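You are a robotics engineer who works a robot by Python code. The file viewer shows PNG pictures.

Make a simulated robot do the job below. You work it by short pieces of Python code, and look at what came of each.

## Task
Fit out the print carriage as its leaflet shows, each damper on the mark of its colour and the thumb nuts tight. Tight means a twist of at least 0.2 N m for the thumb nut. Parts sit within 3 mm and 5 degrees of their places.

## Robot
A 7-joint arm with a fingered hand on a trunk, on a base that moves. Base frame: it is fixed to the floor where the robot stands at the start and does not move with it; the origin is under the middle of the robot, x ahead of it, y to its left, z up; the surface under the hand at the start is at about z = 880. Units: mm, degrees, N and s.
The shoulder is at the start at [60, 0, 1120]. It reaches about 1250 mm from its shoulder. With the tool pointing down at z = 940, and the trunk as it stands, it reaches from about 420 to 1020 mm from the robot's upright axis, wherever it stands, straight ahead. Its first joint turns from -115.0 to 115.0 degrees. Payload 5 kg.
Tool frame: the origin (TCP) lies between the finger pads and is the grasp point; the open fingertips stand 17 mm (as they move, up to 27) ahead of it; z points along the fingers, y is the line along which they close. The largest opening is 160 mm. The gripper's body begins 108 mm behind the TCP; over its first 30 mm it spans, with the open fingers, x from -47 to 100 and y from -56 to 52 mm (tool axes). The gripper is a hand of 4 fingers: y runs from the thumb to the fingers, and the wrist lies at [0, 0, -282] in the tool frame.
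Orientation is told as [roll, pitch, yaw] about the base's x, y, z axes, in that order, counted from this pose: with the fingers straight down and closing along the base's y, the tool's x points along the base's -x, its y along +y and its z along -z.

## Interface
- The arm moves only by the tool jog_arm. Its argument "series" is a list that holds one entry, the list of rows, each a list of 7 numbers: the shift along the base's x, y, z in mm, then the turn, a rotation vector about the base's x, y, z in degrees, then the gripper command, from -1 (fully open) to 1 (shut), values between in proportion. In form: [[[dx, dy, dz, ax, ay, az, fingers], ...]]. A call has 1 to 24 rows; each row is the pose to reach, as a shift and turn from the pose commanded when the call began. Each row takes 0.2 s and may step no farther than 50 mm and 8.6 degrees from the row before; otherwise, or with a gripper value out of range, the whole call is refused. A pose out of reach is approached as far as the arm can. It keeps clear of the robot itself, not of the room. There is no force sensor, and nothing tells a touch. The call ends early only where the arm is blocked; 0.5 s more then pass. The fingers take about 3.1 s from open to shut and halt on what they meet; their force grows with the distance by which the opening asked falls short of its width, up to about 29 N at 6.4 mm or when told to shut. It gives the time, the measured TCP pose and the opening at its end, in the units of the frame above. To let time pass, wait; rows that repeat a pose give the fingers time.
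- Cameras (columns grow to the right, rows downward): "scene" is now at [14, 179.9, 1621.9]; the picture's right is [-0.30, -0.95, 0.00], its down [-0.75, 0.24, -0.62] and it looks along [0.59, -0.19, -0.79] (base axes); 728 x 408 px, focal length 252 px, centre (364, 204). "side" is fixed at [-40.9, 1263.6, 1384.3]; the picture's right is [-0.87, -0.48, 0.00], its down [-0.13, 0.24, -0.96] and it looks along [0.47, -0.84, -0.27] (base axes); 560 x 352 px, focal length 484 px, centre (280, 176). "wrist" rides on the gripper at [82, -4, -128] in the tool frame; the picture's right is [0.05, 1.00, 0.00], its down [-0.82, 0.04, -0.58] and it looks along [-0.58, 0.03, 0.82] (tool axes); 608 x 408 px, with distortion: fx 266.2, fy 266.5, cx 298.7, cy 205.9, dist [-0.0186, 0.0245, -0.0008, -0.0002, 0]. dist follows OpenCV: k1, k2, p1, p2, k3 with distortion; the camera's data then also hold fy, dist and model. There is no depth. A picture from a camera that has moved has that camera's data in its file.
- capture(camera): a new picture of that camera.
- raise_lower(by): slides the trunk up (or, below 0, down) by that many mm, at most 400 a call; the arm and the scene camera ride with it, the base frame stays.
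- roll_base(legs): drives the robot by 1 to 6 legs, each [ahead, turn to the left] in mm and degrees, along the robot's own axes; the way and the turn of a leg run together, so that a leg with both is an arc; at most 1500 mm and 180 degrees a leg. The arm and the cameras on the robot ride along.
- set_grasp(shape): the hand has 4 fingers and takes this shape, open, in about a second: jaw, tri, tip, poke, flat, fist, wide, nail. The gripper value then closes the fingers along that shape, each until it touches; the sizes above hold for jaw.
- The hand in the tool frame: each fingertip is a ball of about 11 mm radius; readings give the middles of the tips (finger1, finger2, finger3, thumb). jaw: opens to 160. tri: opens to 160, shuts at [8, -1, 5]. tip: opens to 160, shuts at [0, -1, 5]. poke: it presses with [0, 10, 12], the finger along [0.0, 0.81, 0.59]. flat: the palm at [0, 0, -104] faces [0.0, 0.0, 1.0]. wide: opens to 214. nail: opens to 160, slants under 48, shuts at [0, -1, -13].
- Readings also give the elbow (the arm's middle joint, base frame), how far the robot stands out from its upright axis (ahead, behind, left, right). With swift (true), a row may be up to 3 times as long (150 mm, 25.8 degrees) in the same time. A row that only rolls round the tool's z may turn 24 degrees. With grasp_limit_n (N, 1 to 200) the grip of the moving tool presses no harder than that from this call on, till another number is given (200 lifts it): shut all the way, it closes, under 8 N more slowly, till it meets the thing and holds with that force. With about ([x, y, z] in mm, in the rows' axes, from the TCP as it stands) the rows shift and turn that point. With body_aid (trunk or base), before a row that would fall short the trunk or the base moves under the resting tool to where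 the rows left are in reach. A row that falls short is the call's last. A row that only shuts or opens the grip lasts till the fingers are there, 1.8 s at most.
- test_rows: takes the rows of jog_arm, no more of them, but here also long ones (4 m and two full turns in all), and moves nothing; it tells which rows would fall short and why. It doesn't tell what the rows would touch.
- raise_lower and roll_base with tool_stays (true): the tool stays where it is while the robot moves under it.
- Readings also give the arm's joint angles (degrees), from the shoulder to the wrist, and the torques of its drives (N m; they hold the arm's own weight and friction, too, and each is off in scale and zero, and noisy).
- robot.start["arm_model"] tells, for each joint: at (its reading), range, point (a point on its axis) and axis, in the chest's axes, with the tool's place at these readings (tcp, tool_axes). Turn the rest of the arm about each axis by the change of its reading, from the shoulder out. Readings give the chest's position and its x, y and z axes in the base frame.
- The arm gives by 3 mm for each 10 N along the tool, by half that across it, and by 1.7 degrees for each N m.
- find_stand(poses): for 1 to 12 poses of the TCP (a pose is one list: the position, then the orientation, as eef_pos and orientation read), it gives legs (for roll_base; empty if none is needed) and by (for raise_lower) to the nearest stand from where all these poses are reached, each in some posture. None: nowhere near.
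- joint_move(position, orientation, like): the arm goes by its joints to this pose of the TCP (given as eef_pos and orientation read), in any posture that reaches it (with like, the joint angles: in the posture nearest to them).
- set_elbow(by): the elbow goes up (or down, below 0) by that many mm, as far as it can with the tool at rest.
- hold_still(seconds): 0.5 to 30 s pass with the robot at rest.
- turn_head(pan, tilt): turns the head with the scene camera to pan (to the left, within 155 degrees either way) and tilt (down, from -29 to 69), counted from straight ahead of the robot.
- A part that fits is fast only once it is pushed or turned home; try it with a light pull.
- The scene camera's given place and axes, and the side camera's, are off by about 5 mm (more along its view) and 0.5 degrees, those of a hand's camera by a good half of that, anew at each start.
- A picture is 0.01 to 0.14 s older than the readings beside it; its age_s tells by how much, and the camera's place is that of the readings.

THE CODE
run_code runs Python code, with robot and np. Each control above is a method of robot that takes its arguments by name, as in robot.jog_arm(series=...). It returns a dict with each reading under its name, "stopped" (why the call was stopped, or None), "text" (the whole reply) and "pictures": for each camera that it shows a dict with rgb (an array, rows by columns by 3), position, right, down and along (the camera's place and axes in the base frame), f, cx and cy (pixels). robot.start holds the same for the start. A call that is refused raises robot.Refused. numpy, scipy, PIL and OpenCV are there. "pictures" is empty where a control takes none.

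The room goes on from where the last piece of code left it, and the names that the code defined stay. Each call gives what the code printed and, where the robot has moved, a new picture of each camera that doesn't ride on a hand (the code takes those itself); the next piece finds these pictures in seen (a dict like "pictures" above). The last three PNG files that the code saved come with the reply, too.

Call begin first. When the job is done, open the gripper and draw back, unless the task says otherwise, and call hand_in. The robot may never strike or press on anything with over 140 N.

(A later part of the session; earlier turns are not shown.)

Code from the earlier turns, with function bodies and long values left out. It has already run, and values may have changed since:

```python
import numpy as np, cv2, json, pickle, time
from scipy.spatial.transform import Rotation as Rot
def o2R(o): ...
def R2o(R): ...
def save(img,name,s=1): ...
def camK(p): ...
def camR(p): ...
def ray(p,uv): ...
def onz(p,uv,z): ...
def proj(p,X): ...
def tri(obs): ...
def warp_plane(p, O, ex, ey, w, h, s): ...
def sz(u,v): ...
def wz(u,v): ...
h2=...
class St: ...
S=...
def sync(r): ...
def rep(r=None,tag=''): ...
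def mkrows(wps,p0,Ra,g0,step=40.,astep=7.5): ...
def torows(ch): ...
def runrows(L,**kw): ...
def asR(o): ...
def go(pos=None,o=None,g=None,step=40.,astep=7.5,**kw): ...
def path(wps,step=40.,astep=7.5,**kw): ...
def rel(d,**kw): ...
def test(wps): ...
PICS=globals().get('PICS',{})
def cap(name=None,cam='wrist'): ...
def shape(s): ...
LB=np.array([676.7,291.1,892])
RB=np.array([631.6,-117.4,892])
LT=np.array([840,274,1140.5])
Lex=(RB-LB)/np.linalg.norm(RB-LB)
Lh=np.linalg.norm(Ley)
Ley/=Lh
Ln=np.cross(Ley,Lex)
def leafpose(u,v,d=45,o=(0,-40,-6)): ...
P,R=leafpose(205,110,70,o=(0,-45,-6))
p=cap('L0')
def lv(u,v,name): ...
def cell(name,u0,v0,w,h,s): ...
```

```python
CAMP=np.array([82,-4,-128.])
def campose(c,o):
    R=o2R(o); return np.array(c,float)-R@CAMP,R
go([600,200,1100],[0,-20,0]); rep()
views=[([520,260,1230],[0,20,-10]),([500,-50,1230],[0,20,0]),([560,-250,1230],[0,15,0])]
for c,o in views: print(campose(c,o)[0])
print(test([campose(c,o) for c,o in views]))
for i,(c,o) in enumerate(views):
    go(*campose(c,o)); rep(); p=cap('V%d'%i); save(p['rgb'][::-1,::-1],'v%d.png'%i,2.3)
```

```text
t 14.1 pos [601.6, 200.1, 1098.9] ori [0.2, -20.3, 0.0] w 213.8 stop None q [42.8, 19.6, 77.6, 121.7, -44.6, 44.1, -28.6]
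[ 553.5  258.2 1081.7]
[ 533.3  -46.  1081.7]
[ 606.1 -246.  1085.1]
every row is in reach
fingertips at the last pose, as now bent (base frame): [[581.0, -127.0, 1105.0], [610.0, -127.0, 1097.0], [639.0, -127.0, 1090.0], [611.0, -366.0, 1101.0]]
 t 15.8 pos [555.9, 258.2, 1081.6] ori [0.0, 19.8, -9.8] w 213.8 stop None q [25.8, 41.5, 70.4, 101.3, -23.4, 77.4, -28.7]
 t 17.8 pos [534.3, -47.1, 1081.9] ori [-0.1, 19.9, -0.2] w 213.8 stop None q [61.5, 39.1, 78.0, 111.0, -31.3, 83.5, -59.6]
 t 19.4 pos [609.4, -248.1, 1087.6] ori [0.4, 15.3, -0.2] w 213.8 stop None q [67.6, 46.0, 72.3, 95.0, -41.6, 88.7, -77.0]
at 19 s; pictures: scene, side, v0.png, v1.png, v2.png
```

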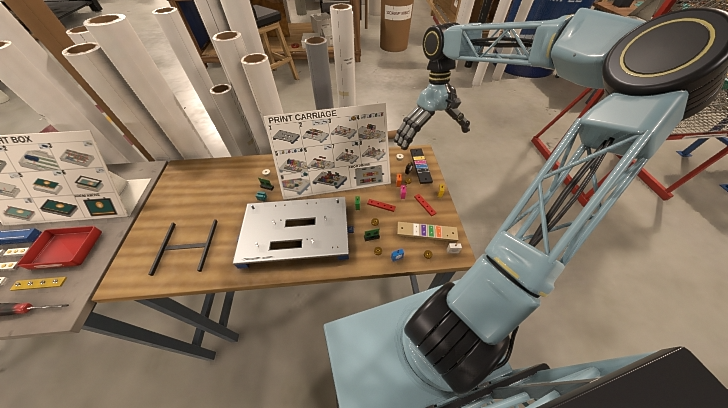

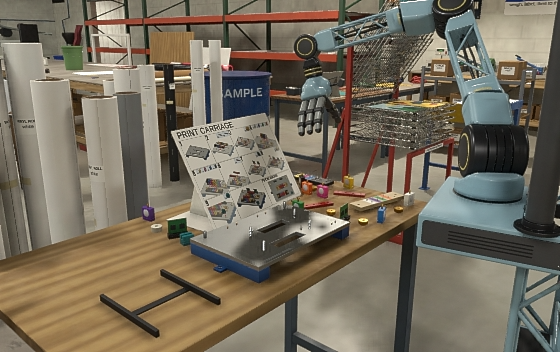

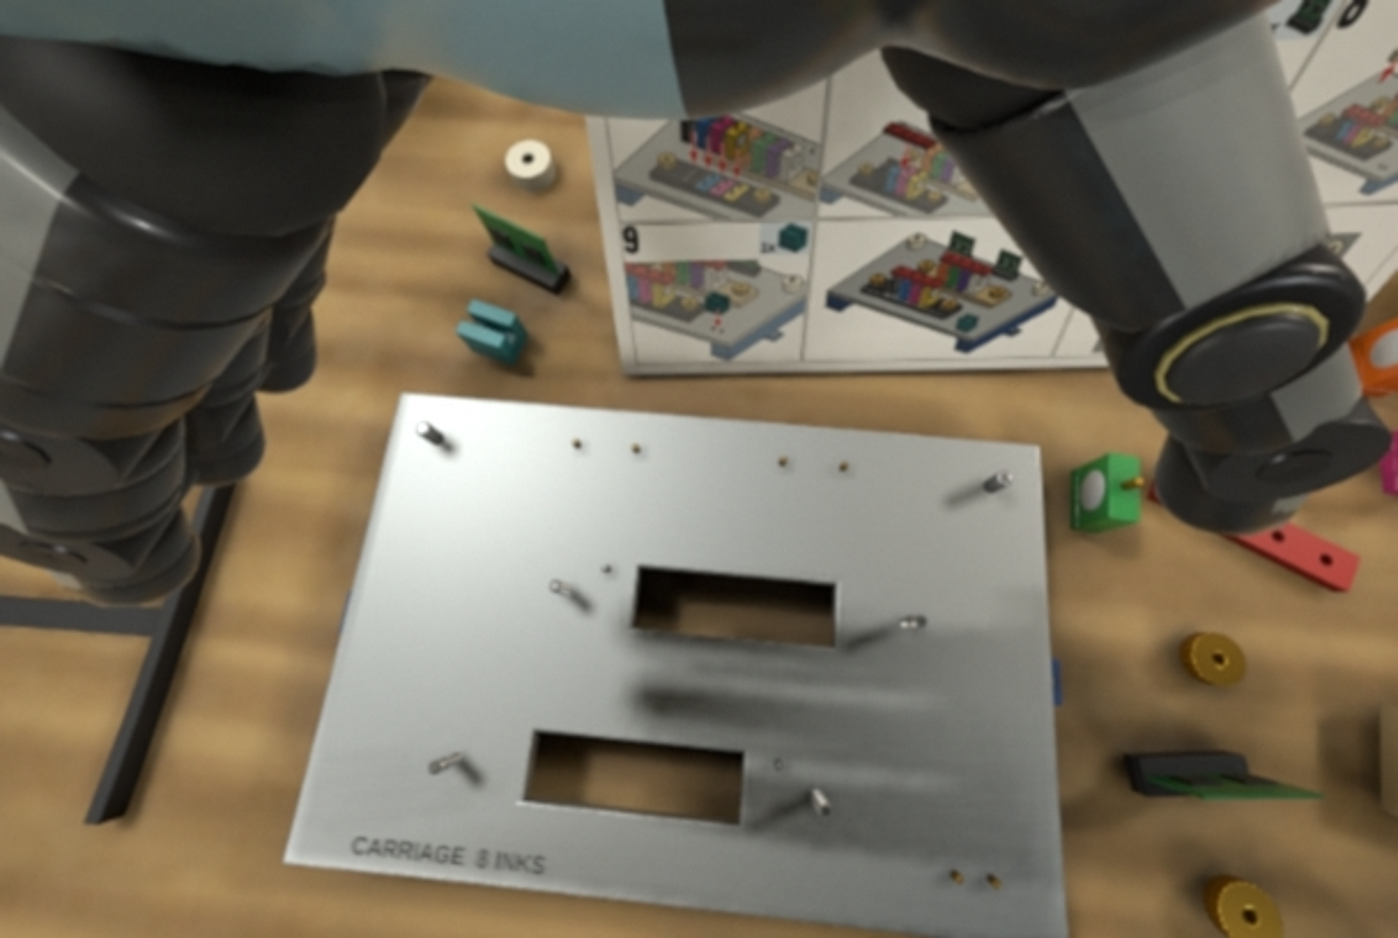

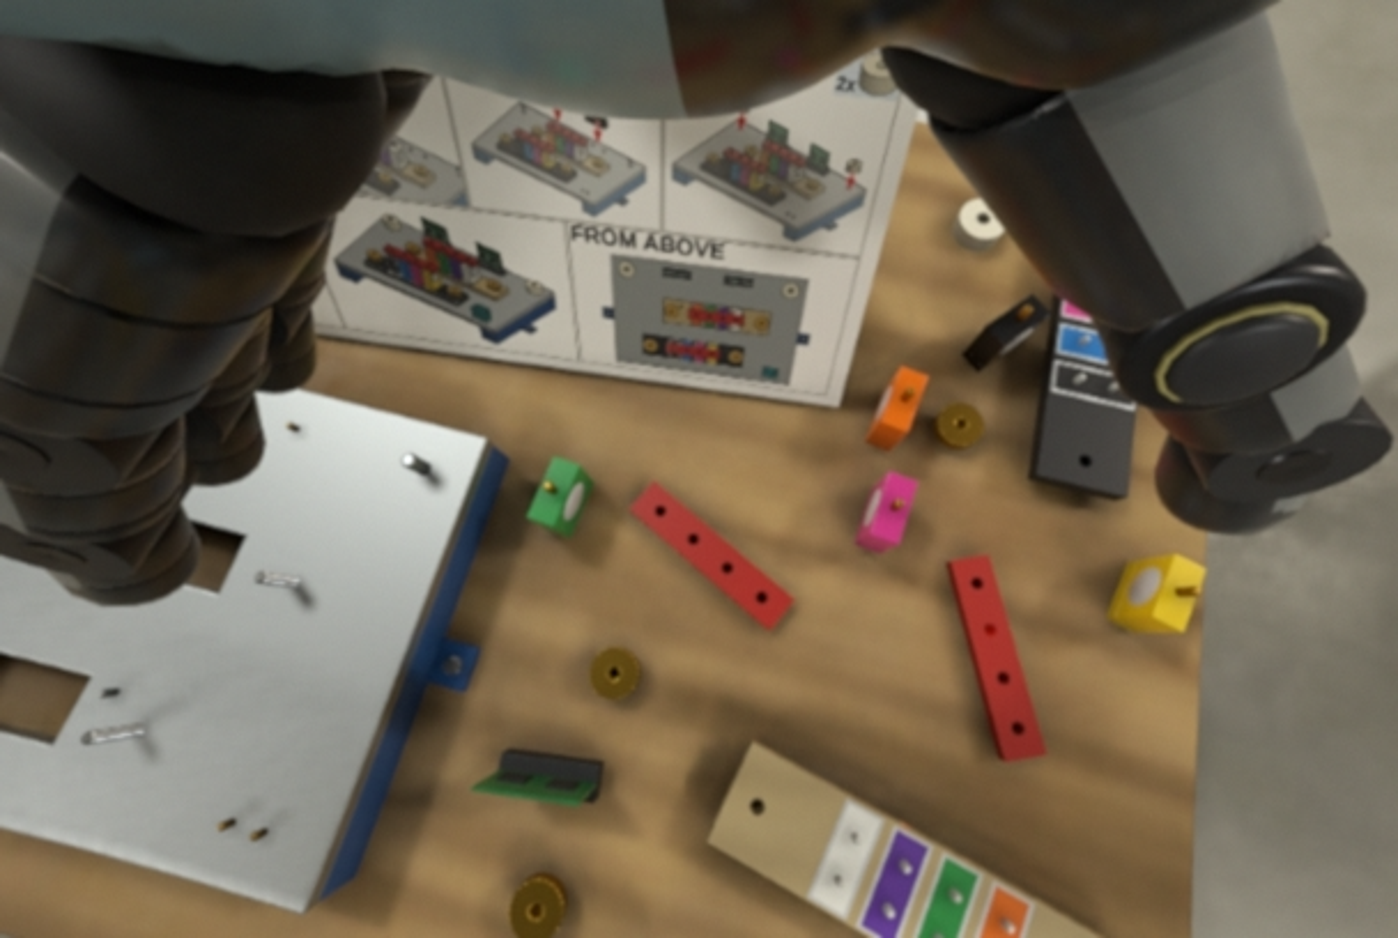

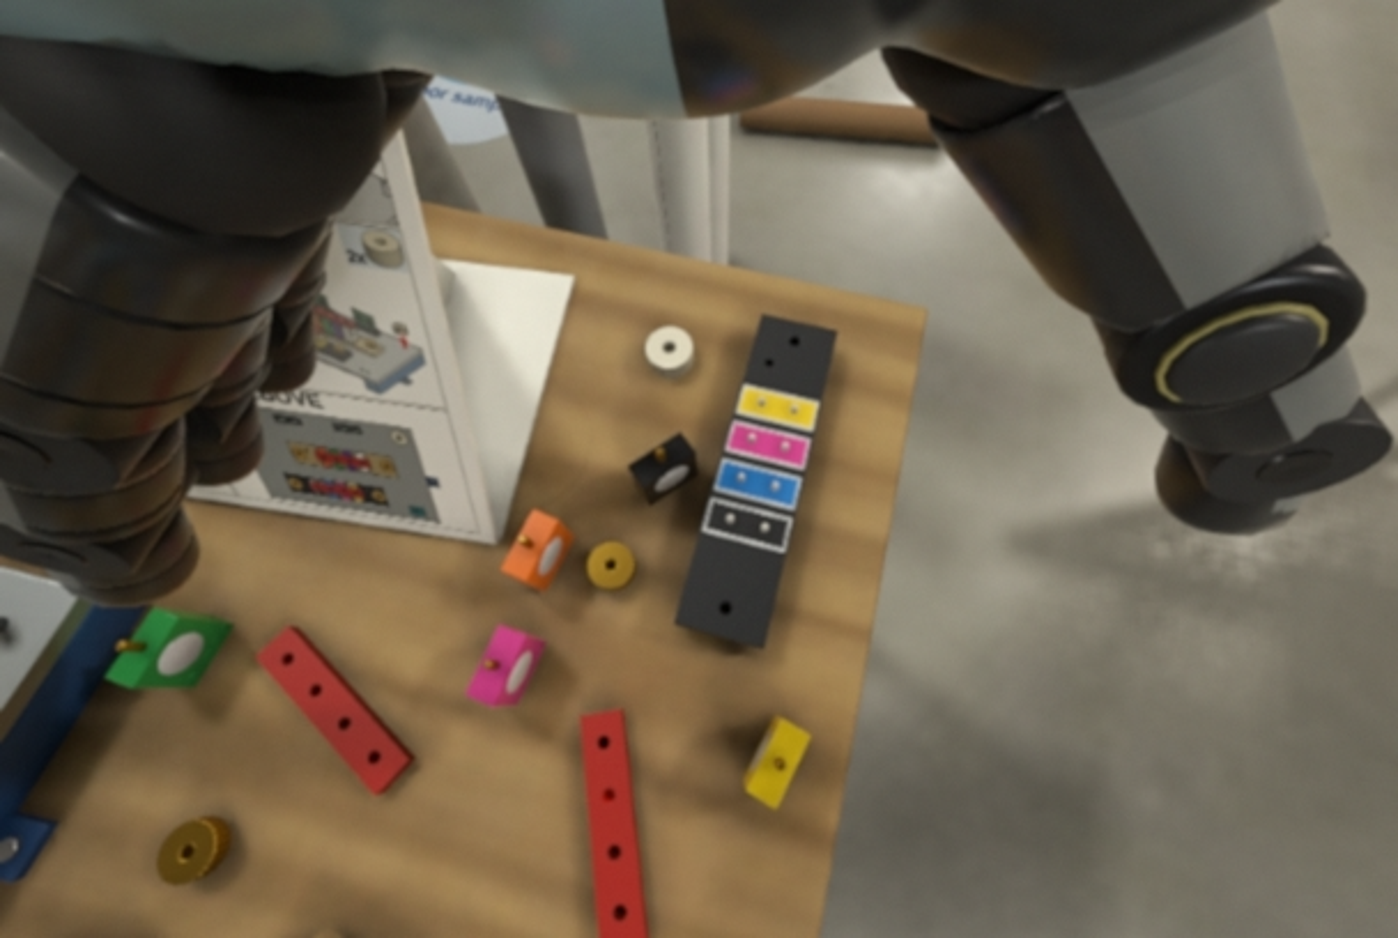

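```python
def hold(s=0.6):
    r=robot.hold_still(seconds=s); S.last=r; return r
def view(name,c,o,**kw):
    P,R=campose(c,o); r=go(P,R,**kw); hold(0.7); p=cap(name)
    print(name,'err',np.array(S.last['eef_pos'])-P,'ori',S.last['orientation'],'q',S.last['joint angles']); return p
r=robot.set_elbow(by=300); S.last=r; rep(); print(r['elbow'])
vs=[([560,-250,1230],[0,15,0]),([420,-150,1200],[0,15,0]),([450,-50,1200],[0,15,-45]),([500,0,1200],[0,0,-90]),([560,-100,1250],[0,0,-135])]
for c,o in vs: print(campose(c,o)[0])
print(test([campose(c,o) for c,o in vs]))
```

```text
t 22.4 pos [609.6, -246.8, 1085.6] ori [0.1, 15.2, 0.0] w 213.8 stop None q [29.1, 25.3, 9.9, 95.3, -9.5, 74.5, -105.8]
[287.0, -115.9, 1553.6]
[ 606.1 -246.  1085.1]
[ 466.1 -146.  1055.1]
[ 485.4  -79.8 1055.1]
[ 504.  -82. 1072.]
[ 504.8 -160.8 1122. ]
every row is in reach
fingertips at the last pose, as now bent (base frame): [[611.0, -224.0, 1135.0], [590.0, -245.0, 1135.0], [569.0, -266.0, 1135.0], [421.0, -76.0, 1139.0]]
at 22 s; pictures: scene, side
```

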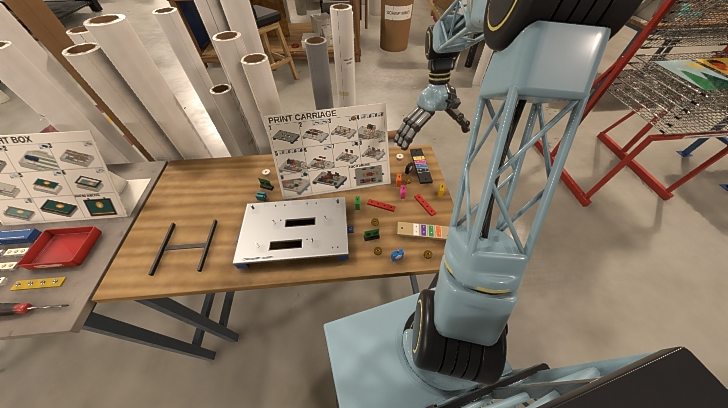

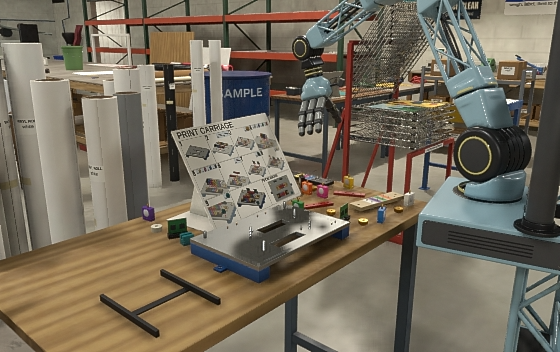

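```python
for i,(c,o) in enumerate(vs):
    view('C%d'%i,c,o)
save(PICS['C1']['rgb'][::-1,::-1],'a.png',2.3);save(PICS['C3']['rgb'][::-1,::-1],'b.png',2.3);save(PICS['C4']['rgb'][::-1,::-1],'c.png',2.3)
for i in range(5):
    p=PICS['C%d'%i]; R=o2R(p['ori']); print(R.T@(p['position']-p['eef']), (R.T@camR(p)).round(4).tolist())
```

```text
C0 err [ 3.7 -0.3  0.5] ori [0.1, 15.2, 0.0] q [29.1, 25.3, 10.0, 95.3, -9.6, 74.5, -105.7]
C1 err [ 0.4 -1.9 -2.1] ori [0.1, 15.4, -0.1] q [27.7, 10.6, 11.7, 121.8, -6.9, 62.7, -101.8]
C2 err [-0.4 -0.   1.5] ori [-0.1, 14.8, -45.1] q [23.9, 9.6, 9.3, 122.6, 6.7, 61.0, -63.3]
C3 err [ 0.6 -0.3  0.3] ori [0.0, -0.1, -89.9] q [17.4, 3.1, 7.1, 126.7, -0.6, 50.2, -9.9]
C4 err [ 0.7  1.2 -0.1] ori [0.2, -0.1, -135.1] q [20.7, 2.2, 1.1, 120.6, -0.3, 57.2, 25.5]
[  82.9   -4.3 -127.2] [[0.052, -0.8161, -0.5755], [0.9986, 0.0429, 0.0295], [0.0005, -0.5763, 0.8173]]
[  81.4   -2.3 -128.4] [[0.0531, -0.8142, -0.5782], [0.9985, 0.0436, 0.0302], [0.0006, -0.5789, 0.8154]]
[  79.7   -2.8 -126.1] [[0.0515, -0.8153, -0.5767], [0.9987, 0.0419, 0.0301], [-0.0003, -0.5774, 0.8164]]
[  82.3   -5.2 -127.9] [[0.0496, -0.8161, -0.5758], [0.9987, 0.0401, 0.0292], [-0.0008, -0.5765, 0.8171]]
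[  82.3   -4.4 -127.1] [[0.0529, -0.8146, -0.5775], [0.9986, 0.0438, 0.0297], [0.0012, -0.5783, 0.8158]]
at 33 s; pictures: scene, side, a.png, b.png, c.png
```

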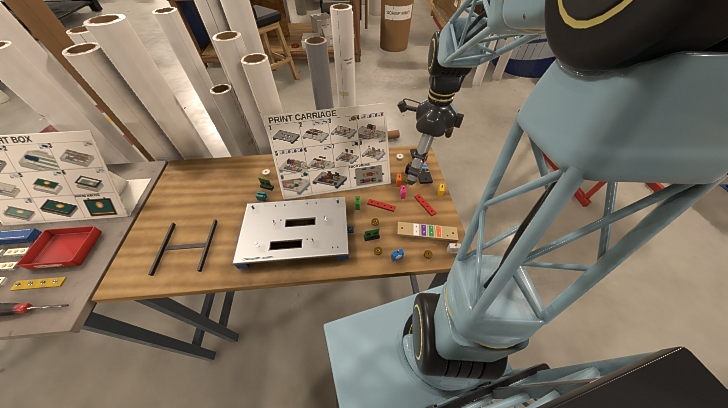

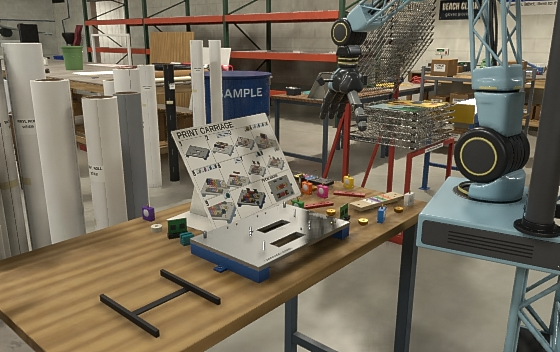

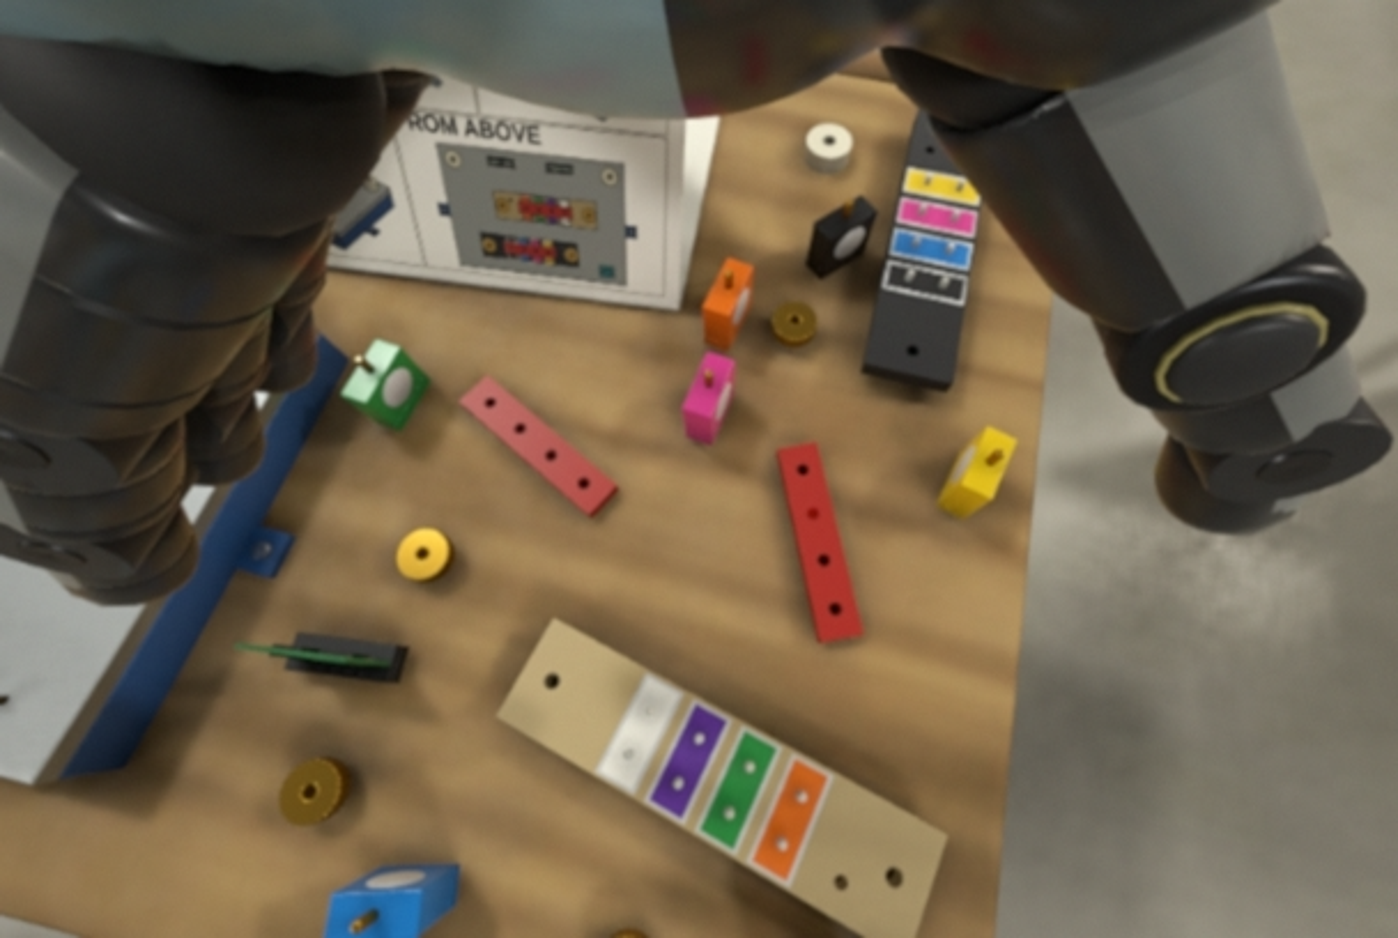

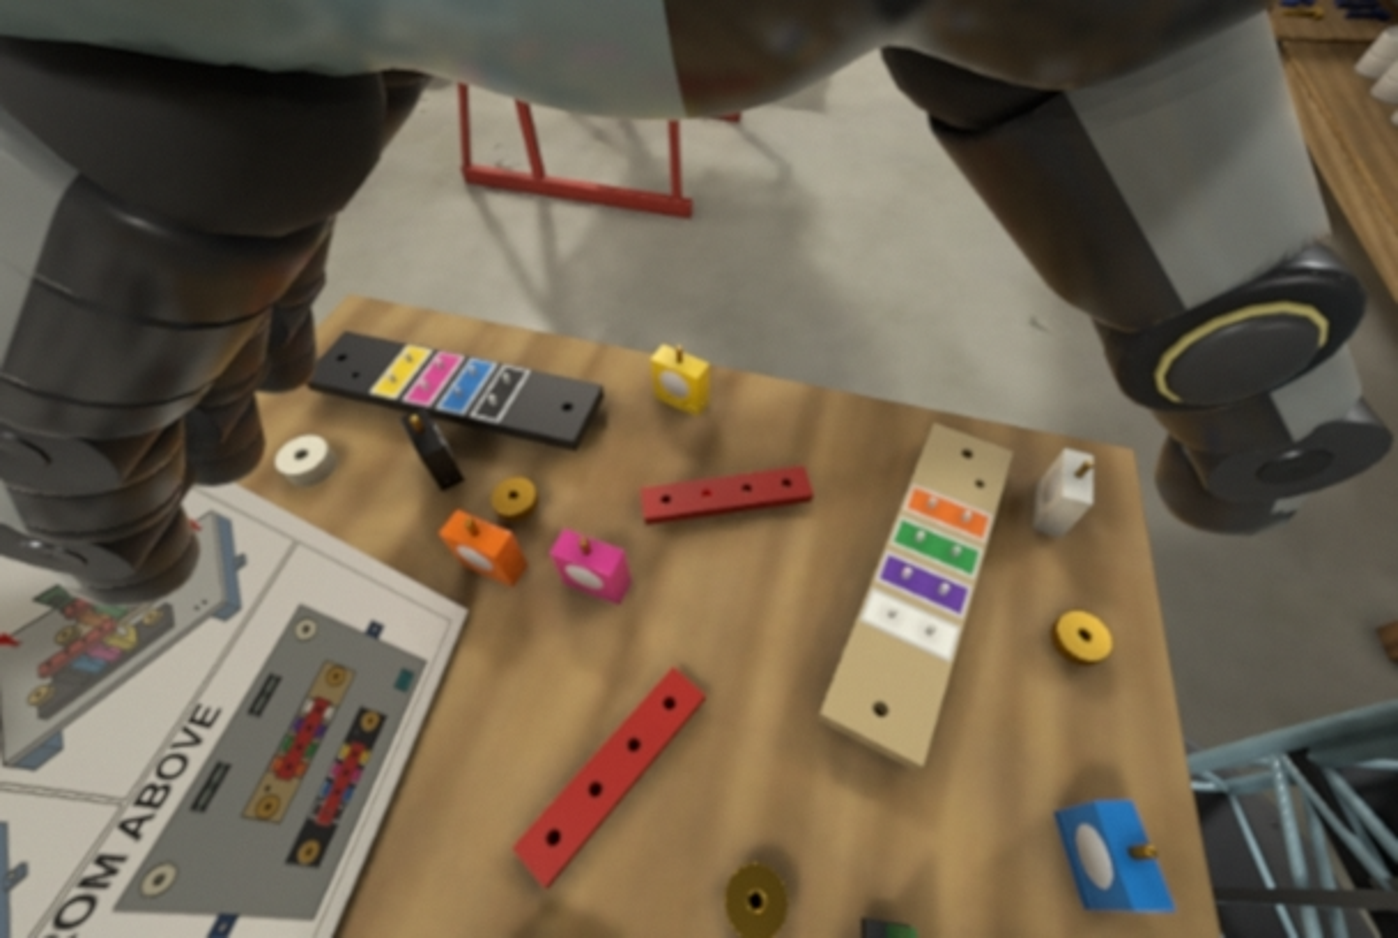

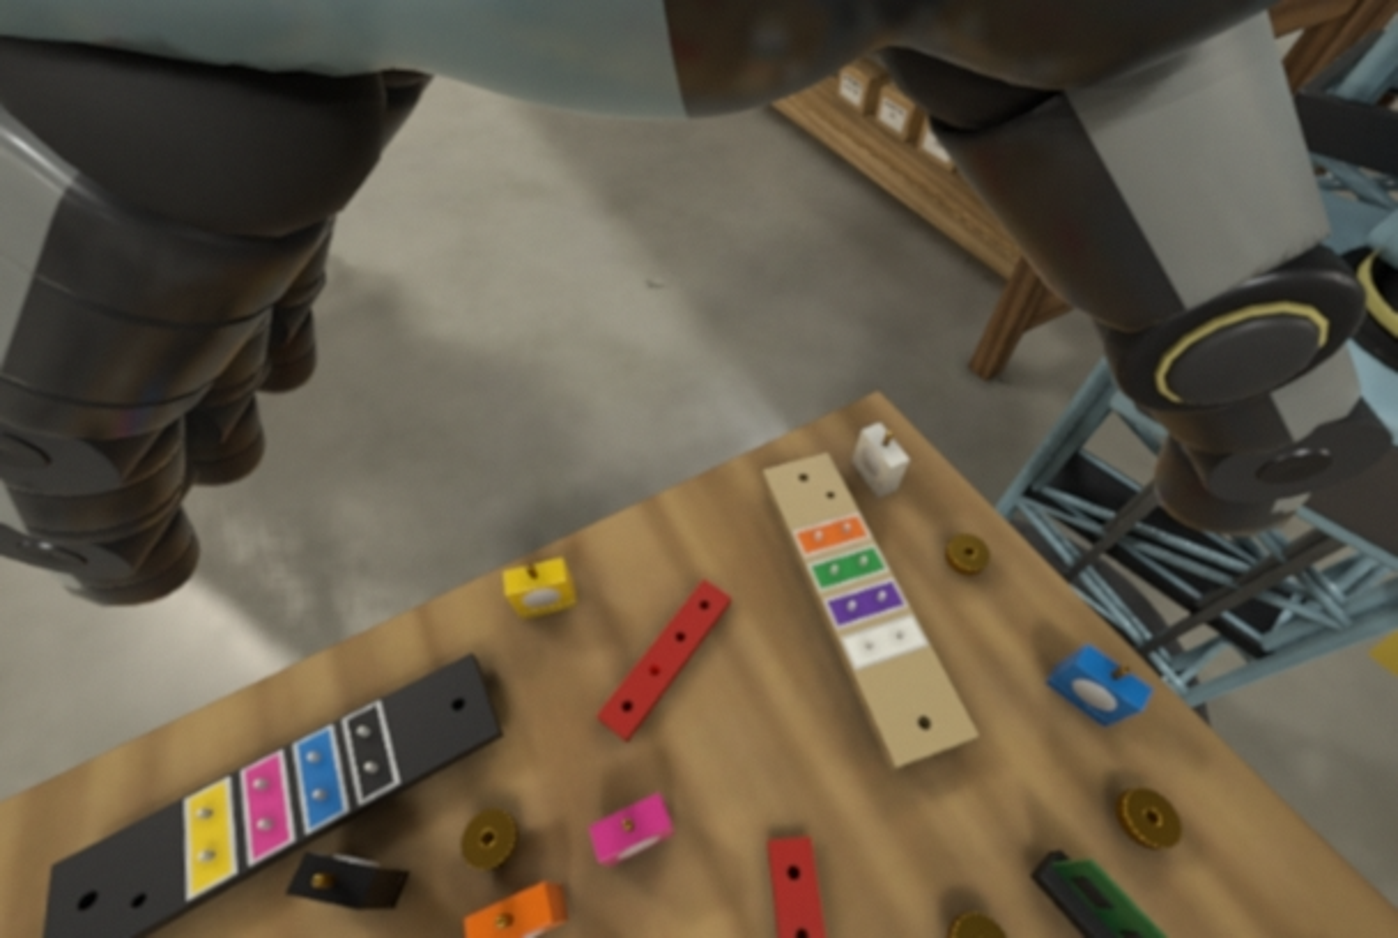

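```python
def fz(U,V,s=2.299): return np.array([607-((U+.5)/s-.5),407-((V+.5)/s-.5)])
init={'r1a':[('C1',490,402),('C3',553,837)],'r1b':[('C1',520,428),('C3',595,789)],'r1c':[('C1',550,455),('C3',633,744)],'r1d':[('C1',583,483),('C3',669,703)],
'r2a':[('C1',802,469),('C3',665,498)],'r2c':[('C1',823,560),('C3',746,487)],'r2d':[('C1',835,608),('C3',786,482)],
'tA':[('C1',551,680),('C3',880,709)],'tB':[('C1',894,876),('C3',967,453)],'tP':[('C1',840,882),('C3',979,483)],
'kA':[('C1',912,350),('C3',567,406)],'kB':[('C4',87,900),('C3',341,357)],'kP':[('C4',138,900),('C3',355,374)],
'n1':[('C1',422,553),('C3',755,901)],'n2':[('C1',309,791),('C4',1151,816)],'n3':[('C1',794,319),('C3',513,495)],'n4':[('C4',968,551),('C3',1084,634)],'w1':[('C1',829,140),('C3',301,454)]}
PT={}
for k,v in init.items():
    X,e=tri([(PICS[n],fz(U,V)) for n,U,V in v]); PT[k]=X; print(k,X,e)
def blob(p,uv,rad=4.0,dark=True,it=3):
    g=p['rgb'].astype(float).max(axis=2) if dark else 255-p['rgb'].astype(float).min(axis=2)
    uv=np.array(uv,float)
    if not(8<uv[0]<599 and 7<uv[1]<400): return None,0
    x0,y0=int(round(uv[0])),int(round(uv[1])); n=int(rad+1)
    sub=cv2.GaussianBlur(g,(0,0),1.0)[y0-n:y0+n+1,x0-n:x0+n+1]
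    j,i=np.unravel_index(sub.argmin(),sub.shape); uv=np.array([x0-n+i,y0-n+j],float)
    yy,xx=np.mgrid[0:408,0:608]
    for _ in range(it):
        d=np.hypot(xx-uv[0],yy-uv[1]); ring=(d>rad)&(d<rad+1.5); m=d<=rad
        bg=np.median(g[ring]); w=np.clip(bg-g[m]-0.25*(bg-g[m].min()),0,None)
        if w.sum()<=0: return None,0
        uv=np.array([(w*xx[m]).sum(),(w*yy[m]).sum()])/w.sum()
    return uv,(bg-g[m].min())/bg
```

```text
r1a [566.5 -16.3 890.9] [1.5, 1.9]
r1b [551.4 -35.6 890.6] [1.5, 1.7]
r1c [536.3 -54.8 891.6] [1.7, 1.9]
r1d [521.4 -74.3 890.6] [1.6, 1.7]
r2a [ 534.2 -190.3  891.2] [1.5, 1.4]
r2c [ 486.1 -200.9  890.7] [1.7, 1.4]
r2d [ 462.3 -206.4  890.2] [1.4, 1.1]
tA [422.3 -73.9 902.4] [1.9, 1.8]
tB [ 353.1 -226.5  900.7] [1.7, 1.1]
tP [ 350.3 -204.1  901.6] [2.2, 1.4]
kA [ 602.4 -249.6  901.7] [1.2, 1.0]
kB [ 774.8 -296.3  892.2] [0.9, 0.4]
kP [ 758.2 -280.   892.8] [0.6, 0.3]
n1 [479.2   1.6 895.3] [1.8, 2.2]
n2 [371.4  26.9 895.6] [4.2, 3.5]
n3 [ 623.5 -185.2  895.8] [1.1, 1.1]
n4 [ 307.6 -122.7  884.1] [0.1, 0.2]
w1 [ 761.3 -207.9  895.8] [1.2, 1.3]
at 33 s; pictures: none, as the robot has not moved
```

```python
vs2=[([640,-180,1230],[0,-10,-180]),([540,-300,1200],[0,10,-230]),([540,-150,1160],[0,10,-110]),([480,-100,1140],[0,10,-30]),([450,-200,1150],[0,10,40]),([560,-220,1150],[0,25,0]),([400,-100,1130],[0,0,0])]
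for c,o in vs2: print(campose(c,o)[0])
print(test([campose(c,o) for c,o in vs2]))
```

```text
[ 537.  -184.  1118.2]
[ 499.3 -257.7 1059.7]
[ 523.7 -206.4 1019.7]
[ 532.7 -125.8  999.7]
[ 492.3 -159.3 1009.7]
[ 580.2 -216.   999.3]
[ 482.  -96. 1002.]
every row is in reach
fingertips at the last pose, as now bent (base frame): [[453.0, 23.0, 1015.0], [483.0, 23.0, 1015.0], [513.0, 23.0, 1015.0], [483.0, -216.0, 1019.0]]
at 33 s; pictures: scene, side
```

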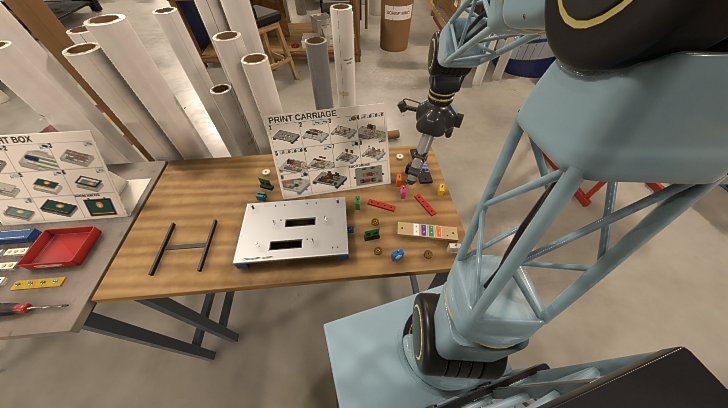

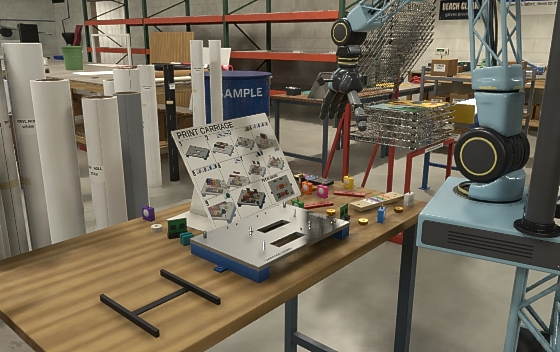

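```python
for i,(c,o) in enumerate(vs2): view('C%d'%(i+5),c,o)
# mask of the hand (wide shape) from the variance over views
st=np.stack([PICS['C%d'%i]['rgb'].astype(float).mean(2) for i in range(12)])
m=np.zeros((408,608),np.uint8)
for poly in [[(0,0),(440,0),(440,90),(340,220),(325,390),(270,400),(270,480),(205,500),(200,600),(100,615),(0,575)],[(0,0),(1398,0),(1398,520),(1230,545),(1150,500),(1085,320),(880,70),(690,125),(420,90)]]:
    cv2.fillPoly(m,[np.array([fz(*q) for q in poly]).round().astype(np.int32)],1)
WMASK=cv2.dilate(m,np.ones((7,7),np.uint8))
OBS=[]
for i in range(12):
    n='C%d'%i; p=PICS[n]
    for k,X in PT.items():
        uv=proj(p,X)
        if not(8<uv[0]<599 and 8<uv[1]<400) or WMASK[int(uv[1]),int(uv[0])]: continue
        d=np.linalg.norm(X-p['position']); b,c=blob(p,uv,rad=max(3.5,266*4.2/d))
        if b is not None and c>0.45 and np.linalg.norm(b-uv)<6: OBS.append((n,k,b))
print(len(OBS))
from scipy.optimize import least_squares
def corr(p,h,d=None):
    Rc=camR(p); U,_,Vt=np.linalg.svd(Rc); Rc=U@Vt
    q=dict(p); pos=p['position']+Rc@h[:3]; Rn=Rc@Rot.from_rotvec(np.radians(h[3:6])).as_matrix()
    if d is not None:
        pos=pos+d[:3]; Rn=Rot.from_rotvec(np.radians(d[3:6])).as_matrix()@Rn
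    q['position']=pos; q['right'],q['down'],q['along']=Rn.T; return q
keys=list(PT); names=['C%d'%i for i in range(12)]
def res(x,free):
    h=x[:6]; P=x[6:6+3*len(keys)].reshape(-1,3); D=x[6+3*len(keys):].reshape(-1,6) if free else None
    cs={n:corr(PICS[n],h,D[i] if free else None) for i,n in enumerate(names)}
    r=np.concatenate([(proj(cs[n],P[keys.index(k)])-b)/0.25 for n,k,b in OBS])
    r=np.r_[r,h[:3]/3,h[3:]/0.4]
    if free: r=np.r_[r,(D[:,:3]/0.7).ravel(),(D[:,3:]/0.1).ravel()]
    return r
x0=np.r_[np.zeros(6),np.concatenate([PT[k] for k in keys])]
s=least_squares(res,x0,args=(False,),loss='soft_l1'); rr=res(s.x,False)[:2*len(OBS)].reshape(-1,2)*0.25
np.set_printoptions(precision=2)
print('h',s.x[:6],'rms',np.sqrt((rr**2).mean()),'med',np.median(np.linalg.norm(rr,axis=1)))
s2=least_squares(res,np.r_[s.x,np.zeros(72)],args=(True,),loss='soft_l1'); rr=res(s2.x,True)[:2*len(OBS)].reshape(-1,2)*0.25
print('h',s2.x[:6],'rms',np.sqrt((rr**2).mean()),'med',np.median(np.linalg.norm(rr,axis=1)))
print(s2.x[6+3*len(keys):].reshape(-1,6))
for i,k in enumerate(keys): print(k,s.x[6+3*i:9+3*i],s2.x[6+3*i:9+3*i],sum(o[1]==k for o in OBS))
```

```text
C5 err [ 2.2 -0.6  0.6] ori [0.0, -9.7, -179.9] q [17.2, 11.5, -2.4, 110.0, -2.9, 67.9, 71.6]
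C6 err [-0.6  0.5 -0.2] ori [0.1, 10.1, 130.0] q [17.5, 5.6, -11.3, 126.3, -4.1, 38.8, 114.3]
C7 err [ 1.7 -0.2 -0.4] ori [-0.1, 9.8, -110.0] q [32.5, 13.7, 3.6, 121.7, 12.1, 46.9, -17.5]
C8 err [ 1.2  1.2 -0.5] ori [0.2, 10.0, -30.0] q [33.1, 18.2, 19.5, 119.4, -3.9, 53.0, -71.5]
C9 err [-0.1 -1.5  0.3] ori [0.0, 10.1, 40.0] q [40.5, 13.3, 27.9, 125.8, -18.5, 50.1, -130.0]
C10 err [0.6 1.  0.4] ori [0.1, 25.0, 0.2] q [31.8, 32.7, 17.8, 99.2, -16.3, 75.0, -97.0]
C11 err [-1.6 -2.3 -0.1] ori [0.1, 0.0, 0.0] q [35.6, 7.5, 23.9, 133.1, -4.6, 40.2, -98.4]
145
h [-1.29 -1.24 -3.21 -0.35 -0.33  0.2 ] rms 0.4995480664258801 med 0.4848424743217486
h [-2.07  0.18 -3.04 -0.13 -0.2   0.11] rms 0.08616698461881515 med 0.08866597947133834
[[ 0.24 -0.15  0.44  0.02 -0.04 -0.11]
 [-0.11 -0.25 -0.51 -0.07  0.01 -0.06]
 [-0.13 -0.09  0.47 -0.03 -0.03  0.01]
 [ 0.42 -0.37 -0.59 -0.01 -0.06  0.08]
 [-0.17 -0.36  0.21  0.    0.05  0.01]
 [ 0.61  0.32  0.02  0.03 -0.04 -0.01]
 [-1.24  0.39 -0.65 -0.01  0.12 -0.05]
 [ 0.16  0.18  0.64  0.03 -0.01  0.07]
 [-0.58  0.61  0.83  0.04  0.03  0.03]
 [ 0.36 -0.72 -1.4  -0.04  0.    0.  ]
 [ 0.1   0.27 -0.09  0.    0.01  0.06]
 [-0.16  0.1   0.07 -0.01 -0.01 -0.07]]
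r1a [567.59 -16.96 887.03] [567.42 -17.11 887.52] 9
r1b [552.18 -36.6  887.14] [552.05 -36.8  887.63] 9
r1c [536.79 -56.28 887.21] [536.71 -56.49 887.69] 9
r1d [521.51 -76.   887.18] [521.41 -76.19 887.62] 11
r2a [ 533.79 -194.14  887.57] [ 533.99 -194.35  887.55] 10
r2c [ 484.98 -204.55  887.29] [ 485.18 -204.8   887.51] 11
r2d [ 460.6  -209.68  887.23] [ 460.82 -209.96  887.67] 12
tA [420.32 -74.81 898.31] [420.39 -75.51 898.35] 8
tB [ 349.92 -229.16  898.5 ] [ 350.13 -229.7   898.8 ] 7
tP [ 346.54 -207.04  897.73] [ 346.88 -207.6   898.62] 6
kA [ 603.11 -254.92  899.03] [ 603.62 -255.14  898.51] 10
kB [ 768.26 -292.85  899.4 ] [ 769.41 -292.83  898.16] 5
kP [ 752.6  -277.02  899.19] [ 753.54 -276.87  898.16] 5
n1 [478.7    1.57 891.78] [478.7    1.11 892.49] 8
n2 [369.44  30.47 892.43] [369.11  29.34 892.47] 4
n3 [ 624.69 -189.76  893.45] [ 625.14 -189.8   892.66] 10
n4 [ 308.61 -118.65  891.06] [ 309.06 -119.36  892.46] 4
w1 [ 764.82 -213.4   893.49] [ 765.98 -213.27  892.31] 7
at 53 s; pictures: scene, side
```

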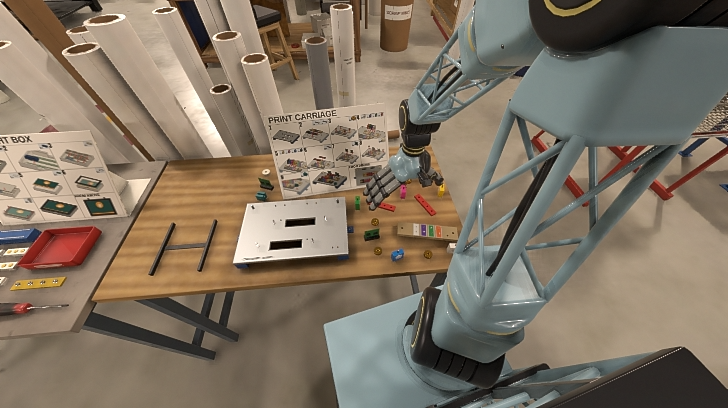

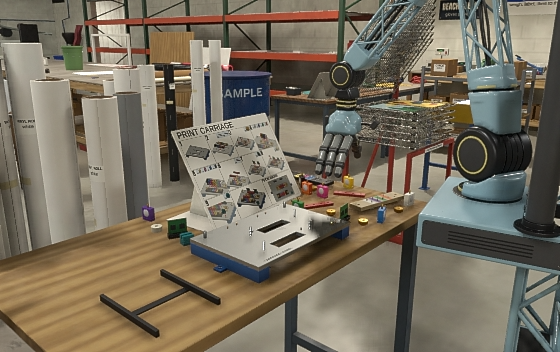

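```python
H=s2.x[:6].copy()
for i,k in enumerate(keys): PT[k]=s2.x[6+3*i:9+3*i].copy()
go([500,0,1060],[0,0,0])
vs3=[([480,250,1170],[0,20,-13]),([480,170,1130],[0,15,-13]),([520,340,1130],[0,15,-13]),([540,330,1150],[0,12,-90]),([520,230,1130],[0,12,-103]),([620,230,1170],[0,10,-193]),([560,330,1150],[0,0,-150]),([500,200,1150],[0,10,50]),([690,400,1220],[0,10,-10]),([780,420,1270],[0,0,-10])]
for c,o in vs3: print(campose(c,o)[0])
print(test([campose(c,o) for c,o in vs3[:7]]))
for i,(c,o) in enumerate(vs3[:7]): view('P%d'%i,c,o)
go([520,250,1060],[0,0,-70])
view('P7',*vs3[7])
save(PICS['P0']['rgb'][::-1,::-1],'a.png',2.3);save(PICS['P4']['rgb'][::-1,::-1],'b.png',2.3);save(PICS['P5']['rgb'][::-1,::-1],'c.png',2.3)
```

```text
[ 513.32  246.41 1021.67]
[525.8  163.53 985.14]
[565.8  333.53 985.14]
[ 544.    276.4  1007.75]
[511.84 176.88 987.75]
[ 562.07  239.27 1029.71]
[ 490.99  285.54 1022.  ]
[ 534.56  247.41 1009.71]
[ 748.33  393.78 1079.71]
[ 861.45  409.7  1142.  ]
every row is in reach
fingertips at the last pose, as now bent (base frame): [[577.0, 197.0, 1035.0], [551.0, 182.0, 1035.0], [525.0, 167.0, 1035.0], [432.0, 389.0, 1039.0]]
P0 err [-0.62  0.29  1.63] ori [0.0, 20.0, -13.1] q [7.2, 25.4, 36.6, 111.3, -1.9, 63.0, -47.2]
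P1 err [ 0.7  -0.63  1.86] ori [0.2, 15.1, -13.0] q [12.9, 23.8, 33.6, 117.5, -5.6, 55.3, -53.4]
P2 err [ 0.6  -1.03 -0.74] ori [0.3, 15.2, -12.9] q [-3.7, 33.8, 33.4, 102.0, -7.8, 59.5, -38.3]
P3 err [-0.1  -0.7   1.15] ori [0.0, 12.1, -90.2] q [-7.8, 17.0, 18.8, 120.1, 8.8, 38.8, 19.2]
P4 err [1.06 0.02 0.55] ori [0.0, 11.9, -103.0] q [-1.2, 11.6, 15.3, 131.0, 13.6, 32.7, 18.0]
P5 err [0.83 0.83 1.99] ori [0.1, 10.0, 166.9] q [-34.1, 13.3, -5.9, 120.4, -8.5, 39.1, 137.8]
P6 err [0.71 0.76 1.9 ] ori [0.1, -0.1, -150.0] q [-28.8, 13.5, 5.2, 120.8, -1.7, 45.8, 95.0]
P7 err [-0.06  0.29  1.09] ori [0.1, 9.9, 50.1] q [-0.3, 24.1, 35.5, 112.7, -19.2, 58.7, -93.9]
at 79 s; pictures: scene, side, a.png, b.png, c.png
```

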